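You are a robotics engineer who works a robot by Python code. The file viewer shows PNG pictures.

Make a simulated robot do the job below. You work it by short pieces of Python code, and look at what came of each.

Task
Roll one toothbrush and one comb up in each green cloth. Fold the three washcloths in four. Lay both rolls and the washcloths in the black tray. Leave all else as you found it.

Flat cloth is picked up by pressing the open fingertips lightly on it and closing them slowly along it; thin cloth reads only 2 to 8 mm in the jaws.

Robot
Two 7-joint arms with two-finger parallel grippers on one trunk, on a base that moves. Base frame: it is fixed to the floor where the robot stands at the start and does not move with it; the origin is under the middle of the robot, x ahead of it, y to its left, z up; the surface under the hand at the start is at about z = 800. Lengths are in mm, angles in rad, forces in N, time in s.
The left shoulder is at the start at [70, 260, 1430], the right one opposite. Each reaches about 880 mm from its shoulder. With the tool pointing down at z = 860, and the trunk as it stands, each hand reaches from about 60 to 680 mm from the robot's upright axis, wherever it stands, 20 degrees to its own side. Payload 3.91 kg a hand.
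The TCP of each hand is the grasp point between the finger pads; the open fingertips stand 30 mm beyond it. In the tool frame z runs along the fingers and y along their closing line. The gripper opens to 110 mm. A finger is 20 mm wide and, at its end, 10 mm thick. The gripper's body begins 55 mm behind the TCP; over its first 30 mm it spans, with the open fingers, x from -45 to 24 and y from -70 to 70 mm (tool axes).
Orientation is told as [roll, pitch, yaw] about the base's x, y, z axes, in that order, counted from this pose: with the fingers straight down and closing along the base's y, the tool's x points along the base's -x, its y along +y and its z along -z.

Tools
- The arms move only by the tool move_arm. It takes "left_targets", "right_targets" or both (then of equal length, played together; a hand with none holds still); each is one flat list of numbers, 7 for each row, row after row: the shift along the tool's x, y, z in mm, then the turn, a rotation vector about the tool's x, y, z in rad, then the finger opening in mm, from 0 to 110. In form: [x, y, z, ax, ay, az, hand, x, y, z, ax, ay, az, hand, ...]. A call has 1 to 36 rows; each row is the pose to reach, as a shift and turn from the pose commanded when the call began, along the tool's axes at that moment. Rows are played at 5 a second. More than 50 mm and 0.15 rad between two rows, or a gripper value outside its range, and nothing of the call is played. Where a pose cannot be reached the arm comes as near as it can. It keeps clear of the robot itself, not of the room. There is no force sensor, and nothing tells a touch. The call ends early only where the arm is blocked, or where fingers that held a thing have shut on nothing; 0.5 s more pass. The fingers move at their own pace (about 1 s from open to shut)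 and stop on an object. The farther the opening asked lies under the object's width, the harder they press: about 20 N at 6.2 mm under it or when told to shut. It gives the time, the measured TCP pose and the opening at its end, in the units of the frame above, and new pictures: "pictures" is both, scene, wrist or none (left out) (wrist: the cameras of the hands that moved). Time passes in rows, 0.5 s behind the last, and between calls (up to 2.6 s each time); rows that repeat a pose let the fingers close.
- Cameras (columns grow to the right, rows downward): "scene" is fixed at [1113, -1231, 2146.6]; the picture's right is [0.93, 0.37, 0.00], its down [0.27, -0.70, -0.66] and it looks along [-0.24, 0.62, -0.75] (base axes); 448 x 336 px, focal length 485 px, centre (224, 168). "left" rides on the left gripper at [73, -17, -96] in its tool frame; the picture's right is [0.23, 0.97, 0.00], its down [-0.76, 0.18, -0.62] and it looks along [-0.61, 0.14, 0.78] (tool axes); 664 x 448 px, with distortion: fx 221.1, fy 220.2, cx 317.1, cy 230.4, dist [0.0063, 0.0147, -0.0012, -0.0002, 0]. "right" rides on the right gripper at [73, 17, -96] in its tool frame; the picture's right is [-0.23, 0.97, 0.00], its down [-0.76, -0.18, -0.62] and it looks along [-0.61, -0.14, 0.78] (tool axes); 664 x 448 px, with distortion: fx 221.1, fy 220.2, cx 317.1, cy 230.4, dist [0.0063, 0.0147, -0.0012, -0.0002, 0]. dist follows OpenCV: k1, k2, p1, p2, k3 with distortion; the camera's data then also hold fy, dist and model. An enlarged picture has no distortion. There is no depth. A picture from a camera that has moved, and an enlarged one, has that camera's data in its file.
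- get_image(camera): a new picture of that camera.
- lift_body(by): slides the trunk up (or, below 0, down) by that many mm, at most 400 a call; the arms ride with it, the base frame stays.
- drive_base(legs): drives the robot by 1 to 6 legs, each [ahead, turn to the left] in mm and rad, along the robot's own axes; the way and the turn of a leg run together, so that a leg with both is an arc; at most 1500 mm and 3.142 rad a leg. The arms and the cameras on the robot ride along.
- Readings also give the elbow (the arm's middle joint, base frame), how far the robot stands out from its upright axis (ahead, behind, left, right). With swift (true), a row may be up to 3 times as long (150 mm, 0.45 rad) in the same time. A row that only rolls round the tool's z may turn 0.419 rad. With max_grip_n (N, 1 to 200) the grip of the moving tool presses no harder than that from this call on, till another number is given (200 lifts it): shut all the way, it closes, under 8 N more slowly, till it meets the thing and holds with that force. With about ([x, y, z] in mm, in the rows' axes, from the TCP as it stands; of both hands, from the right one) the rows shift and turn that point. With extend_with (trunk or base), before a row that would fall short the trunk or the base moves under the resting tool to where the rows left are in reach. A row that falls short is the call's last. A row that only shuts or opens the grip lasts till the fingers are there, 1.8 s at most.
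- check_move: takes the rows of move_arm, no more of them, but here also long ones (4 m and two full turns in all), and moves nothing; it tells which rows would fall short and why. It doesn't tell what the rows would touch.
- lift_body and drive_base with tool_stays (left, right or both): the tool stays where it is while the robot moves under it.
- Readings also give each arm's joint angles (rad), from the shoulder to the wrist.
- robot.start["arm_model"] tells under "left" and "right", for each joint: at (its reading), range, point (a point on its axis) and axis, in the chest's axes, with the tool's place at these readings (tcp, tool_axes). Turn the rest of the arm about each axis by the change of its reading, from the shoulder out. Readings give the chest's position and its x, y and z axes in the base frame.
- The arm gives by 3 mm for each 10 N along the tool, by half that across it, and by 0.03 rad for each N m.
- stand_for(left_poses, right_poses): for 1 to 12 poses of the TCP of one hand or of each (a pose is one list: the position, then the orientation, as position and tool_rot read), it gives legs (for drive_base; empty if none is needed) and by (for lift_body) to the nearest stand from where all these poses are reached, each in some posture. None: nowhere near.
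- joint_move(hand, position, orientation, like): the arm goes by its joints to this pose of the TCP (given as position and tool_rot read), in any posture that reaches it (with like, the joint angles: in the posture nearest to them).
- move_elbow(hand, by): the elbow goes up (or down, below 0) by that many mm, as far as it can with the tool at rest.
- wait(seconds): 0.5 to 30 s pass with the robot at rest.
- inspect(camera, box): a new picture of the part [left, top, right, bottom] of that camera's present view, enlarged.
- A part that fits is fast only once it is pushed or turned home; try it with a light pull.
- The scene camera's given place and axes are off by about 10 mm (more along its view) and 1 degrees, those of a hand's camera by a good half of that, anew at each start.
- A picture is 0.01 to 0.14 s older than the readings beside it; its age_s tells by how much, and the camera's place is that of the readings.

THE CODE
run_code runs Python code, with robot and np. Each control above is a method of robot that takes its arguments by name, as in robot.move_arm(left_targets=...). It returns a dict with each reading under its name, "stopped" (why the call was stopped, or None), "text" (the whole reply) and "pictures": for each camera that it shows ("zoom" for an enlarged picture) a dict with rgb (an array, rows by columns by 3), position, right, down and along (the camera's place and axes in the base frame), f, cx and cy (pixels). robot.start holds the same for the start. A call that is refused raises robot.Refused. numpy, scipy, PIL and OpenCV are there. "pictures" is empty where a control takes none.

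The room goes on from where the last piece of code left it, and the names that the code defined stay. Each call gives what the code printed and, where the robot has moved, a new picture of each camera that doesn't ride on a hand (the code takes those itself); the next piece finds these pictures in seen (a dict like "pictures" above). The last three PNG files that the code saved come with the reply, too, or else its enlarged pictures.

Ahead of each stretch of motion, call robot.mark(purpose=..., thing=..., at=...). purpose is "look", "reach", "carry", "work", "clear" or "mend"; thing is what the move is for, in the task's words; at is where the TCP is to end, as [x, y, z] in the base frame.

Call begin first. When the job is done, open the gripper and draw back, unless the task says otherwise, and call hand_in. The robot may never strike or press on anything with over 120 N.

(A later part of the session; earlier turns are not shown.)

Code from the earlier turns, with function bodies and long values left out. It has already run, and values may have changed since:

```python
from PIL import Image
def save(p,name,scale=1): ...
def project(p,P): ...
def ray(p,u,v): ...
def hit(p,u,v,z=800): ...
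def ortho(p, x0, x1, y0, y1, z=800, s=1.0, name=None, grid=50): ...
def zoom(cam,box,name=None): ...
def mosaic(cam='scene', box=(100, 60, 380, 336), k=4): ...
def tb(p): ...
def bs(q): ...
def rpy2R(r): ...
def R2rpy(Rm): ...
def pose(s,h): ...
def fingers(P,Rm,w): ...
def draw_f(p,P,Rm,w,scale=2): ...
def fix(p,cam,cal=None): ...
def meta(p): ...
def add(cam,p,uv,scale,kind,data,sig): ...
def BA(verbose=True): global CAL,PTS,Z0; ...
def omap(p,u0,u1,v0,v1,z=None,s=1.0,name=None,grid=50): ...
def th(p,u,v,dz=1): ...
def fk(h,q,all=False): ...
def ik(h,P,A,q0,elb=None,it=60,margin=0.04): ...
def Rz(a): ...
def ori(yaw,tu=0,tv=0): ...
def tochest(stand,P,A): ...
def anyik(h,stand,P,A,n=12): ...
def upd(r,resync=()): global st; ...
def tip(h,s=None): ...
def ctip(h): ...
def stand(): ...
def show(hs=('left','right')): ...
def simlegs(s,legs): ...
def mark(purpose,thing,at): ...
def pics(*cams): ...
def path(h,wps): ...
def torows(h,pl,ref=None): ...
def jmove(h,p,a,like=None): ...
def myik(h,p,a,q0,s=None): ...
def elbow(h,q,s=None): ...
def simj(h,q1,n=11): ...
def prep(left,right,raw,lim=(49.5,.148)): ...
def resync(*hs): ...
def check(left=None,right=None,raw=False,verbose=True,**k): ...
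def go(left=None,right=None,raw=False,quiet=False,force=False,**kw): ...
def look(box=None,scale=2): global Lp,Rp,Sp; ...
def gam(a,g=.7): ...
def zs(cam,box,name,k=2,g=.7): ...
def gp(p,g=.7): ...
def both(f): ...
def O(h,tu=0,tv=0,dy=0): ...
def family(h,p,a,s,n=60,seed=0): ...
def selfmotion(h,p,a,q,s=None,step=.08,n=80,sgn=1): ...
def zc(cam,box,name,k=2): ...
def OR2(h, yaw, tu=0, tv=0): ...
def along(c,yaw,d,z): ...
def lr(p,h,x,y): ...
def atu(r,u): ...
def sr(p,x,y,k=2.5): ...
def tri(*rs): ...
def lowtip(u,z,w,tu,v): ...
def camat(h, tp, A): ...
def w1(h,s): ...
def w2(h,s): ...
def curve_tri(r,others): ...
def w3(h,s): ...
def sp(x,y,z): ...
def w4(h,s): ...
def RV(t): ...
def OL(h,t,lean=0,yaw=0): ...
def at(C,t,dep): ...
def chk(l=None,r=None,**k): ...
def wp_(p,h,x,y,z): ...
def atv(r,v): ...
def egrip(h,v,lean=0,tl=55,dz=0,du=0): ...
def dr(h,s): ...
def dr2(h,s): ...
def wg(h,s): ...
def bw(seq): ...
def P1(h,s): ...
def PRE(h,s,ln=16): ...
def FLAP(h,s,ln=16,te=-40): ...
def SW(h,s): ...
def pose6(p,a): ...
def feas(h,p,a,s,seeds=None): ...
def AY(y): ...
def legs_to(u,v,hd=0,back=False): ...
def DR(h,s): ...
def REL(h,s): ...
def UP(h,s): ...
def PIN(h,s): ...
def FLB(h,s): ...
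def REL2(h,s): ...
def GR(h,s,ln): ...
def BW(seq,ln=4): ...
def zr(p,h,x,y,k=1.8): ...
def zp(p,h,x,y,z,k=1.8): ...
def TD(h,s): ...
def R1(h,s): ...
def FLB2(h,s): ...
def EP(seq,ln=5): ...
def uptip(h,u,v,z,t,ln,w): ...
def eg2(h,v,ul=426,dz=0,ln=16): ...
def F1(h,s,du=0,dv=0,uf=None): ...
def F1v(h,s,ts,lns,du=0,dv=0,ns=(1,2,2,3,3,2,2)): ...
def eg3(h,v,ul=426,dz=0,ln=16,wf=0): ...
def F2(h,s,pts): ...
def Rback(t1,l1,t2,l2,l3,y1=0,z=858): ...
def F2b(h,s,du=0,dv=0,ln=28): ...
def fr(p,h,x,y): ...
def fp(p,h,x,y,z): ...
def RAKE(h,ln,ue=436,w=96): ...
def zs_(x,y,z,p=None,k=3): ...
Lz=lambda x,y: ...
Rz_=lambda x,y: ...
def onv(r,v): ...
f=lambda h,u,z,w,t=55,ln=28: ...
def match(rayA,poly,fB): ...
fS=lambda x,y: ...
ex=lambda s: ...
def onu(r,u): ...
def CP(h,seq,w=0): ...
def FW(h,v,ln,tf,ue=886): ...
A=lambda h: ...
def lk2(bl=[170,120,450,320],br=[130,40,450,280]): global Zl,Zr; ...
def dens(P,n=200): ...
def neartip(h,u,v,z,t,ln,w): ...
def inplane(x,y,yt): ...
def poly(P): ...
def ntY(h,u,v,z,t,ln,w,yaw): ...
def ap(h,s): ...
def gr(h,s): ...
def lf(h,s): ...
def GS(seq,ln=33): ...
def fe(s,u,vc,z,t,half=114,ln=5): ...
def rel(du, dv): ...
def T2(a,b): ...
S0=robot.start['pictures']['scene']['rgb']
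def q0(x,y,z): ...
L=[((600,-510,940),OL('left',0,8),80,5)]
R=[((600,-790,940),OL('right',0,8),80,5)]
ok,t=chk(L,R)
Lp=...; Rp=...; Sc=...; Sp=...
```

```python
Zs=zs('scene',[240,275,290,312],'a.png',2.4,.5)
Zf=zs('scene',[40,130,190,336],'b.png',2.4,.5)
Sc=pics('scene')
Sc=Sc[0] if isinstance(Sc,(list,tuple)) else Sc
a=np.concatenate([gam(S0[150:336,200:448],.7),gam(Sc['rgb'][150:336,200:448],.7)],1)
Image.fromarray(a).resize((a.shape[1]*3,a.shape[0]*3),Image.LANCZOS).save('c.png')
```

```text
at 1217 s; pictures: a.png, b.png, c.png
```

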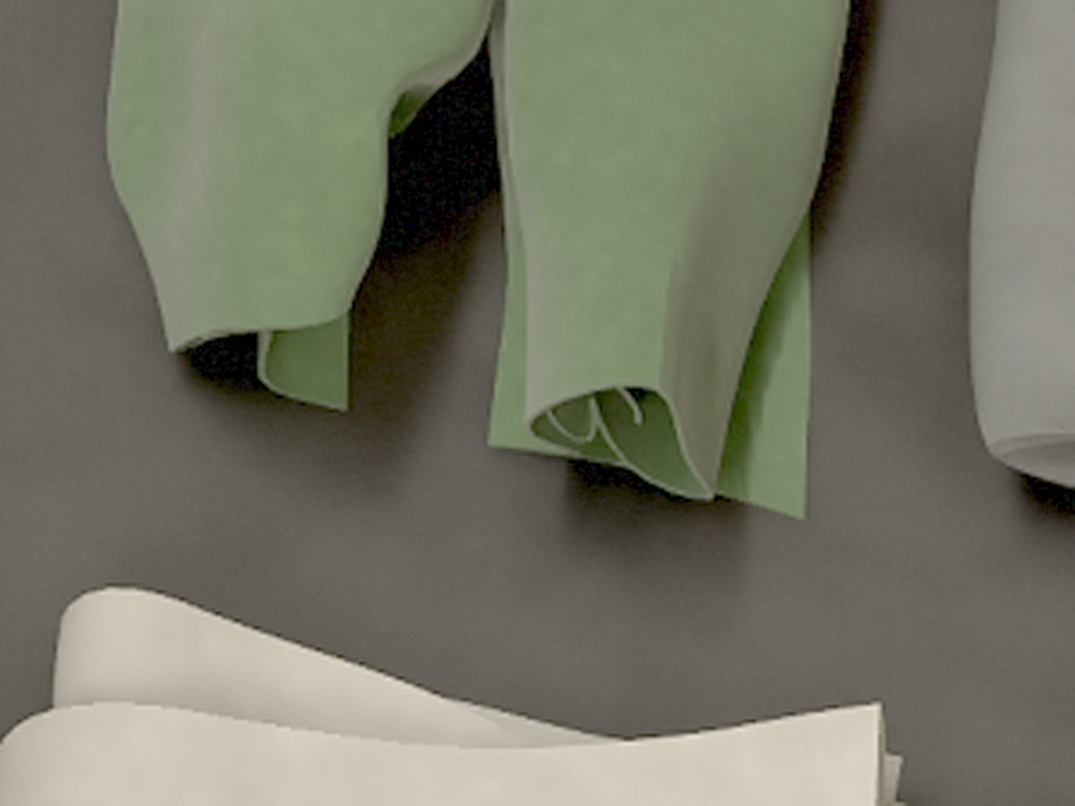

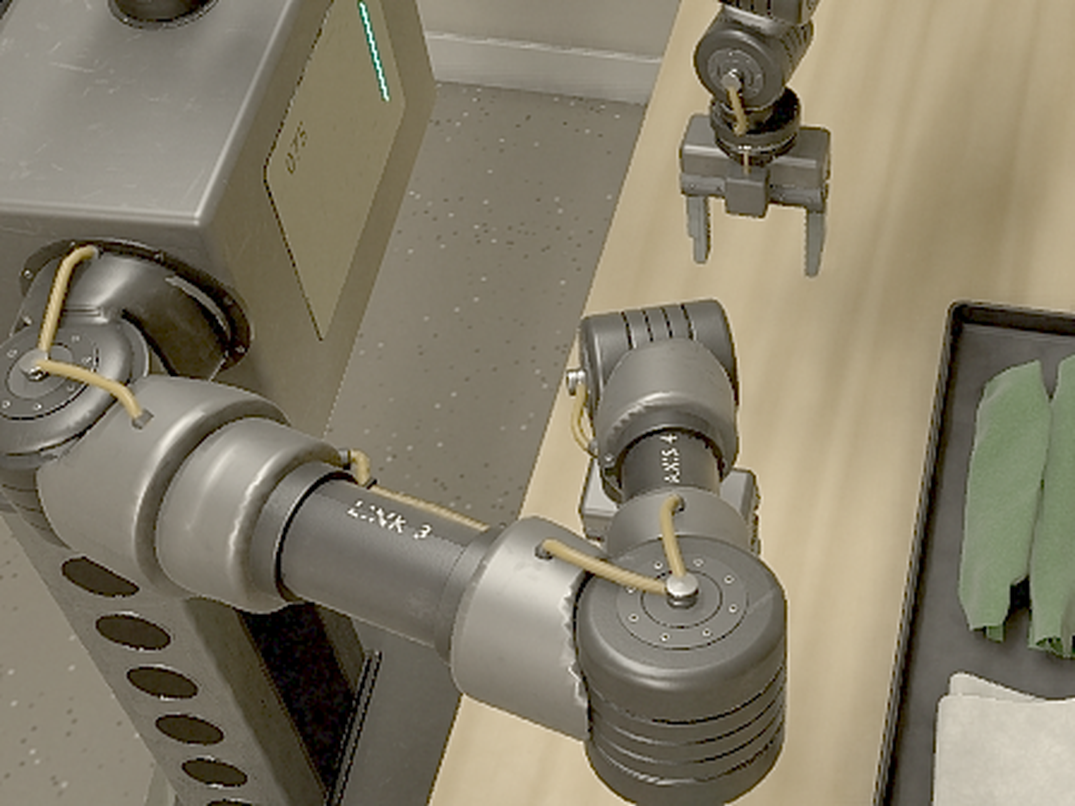

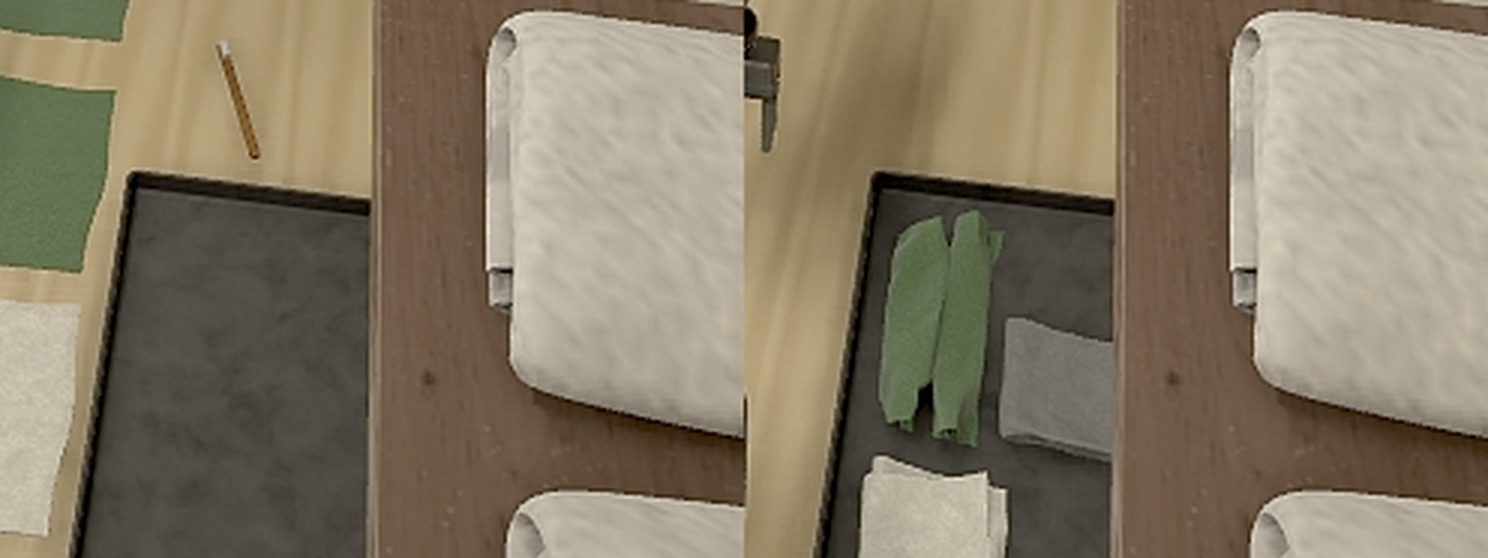

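Request:
hand_in()

```text
Handed in.
```

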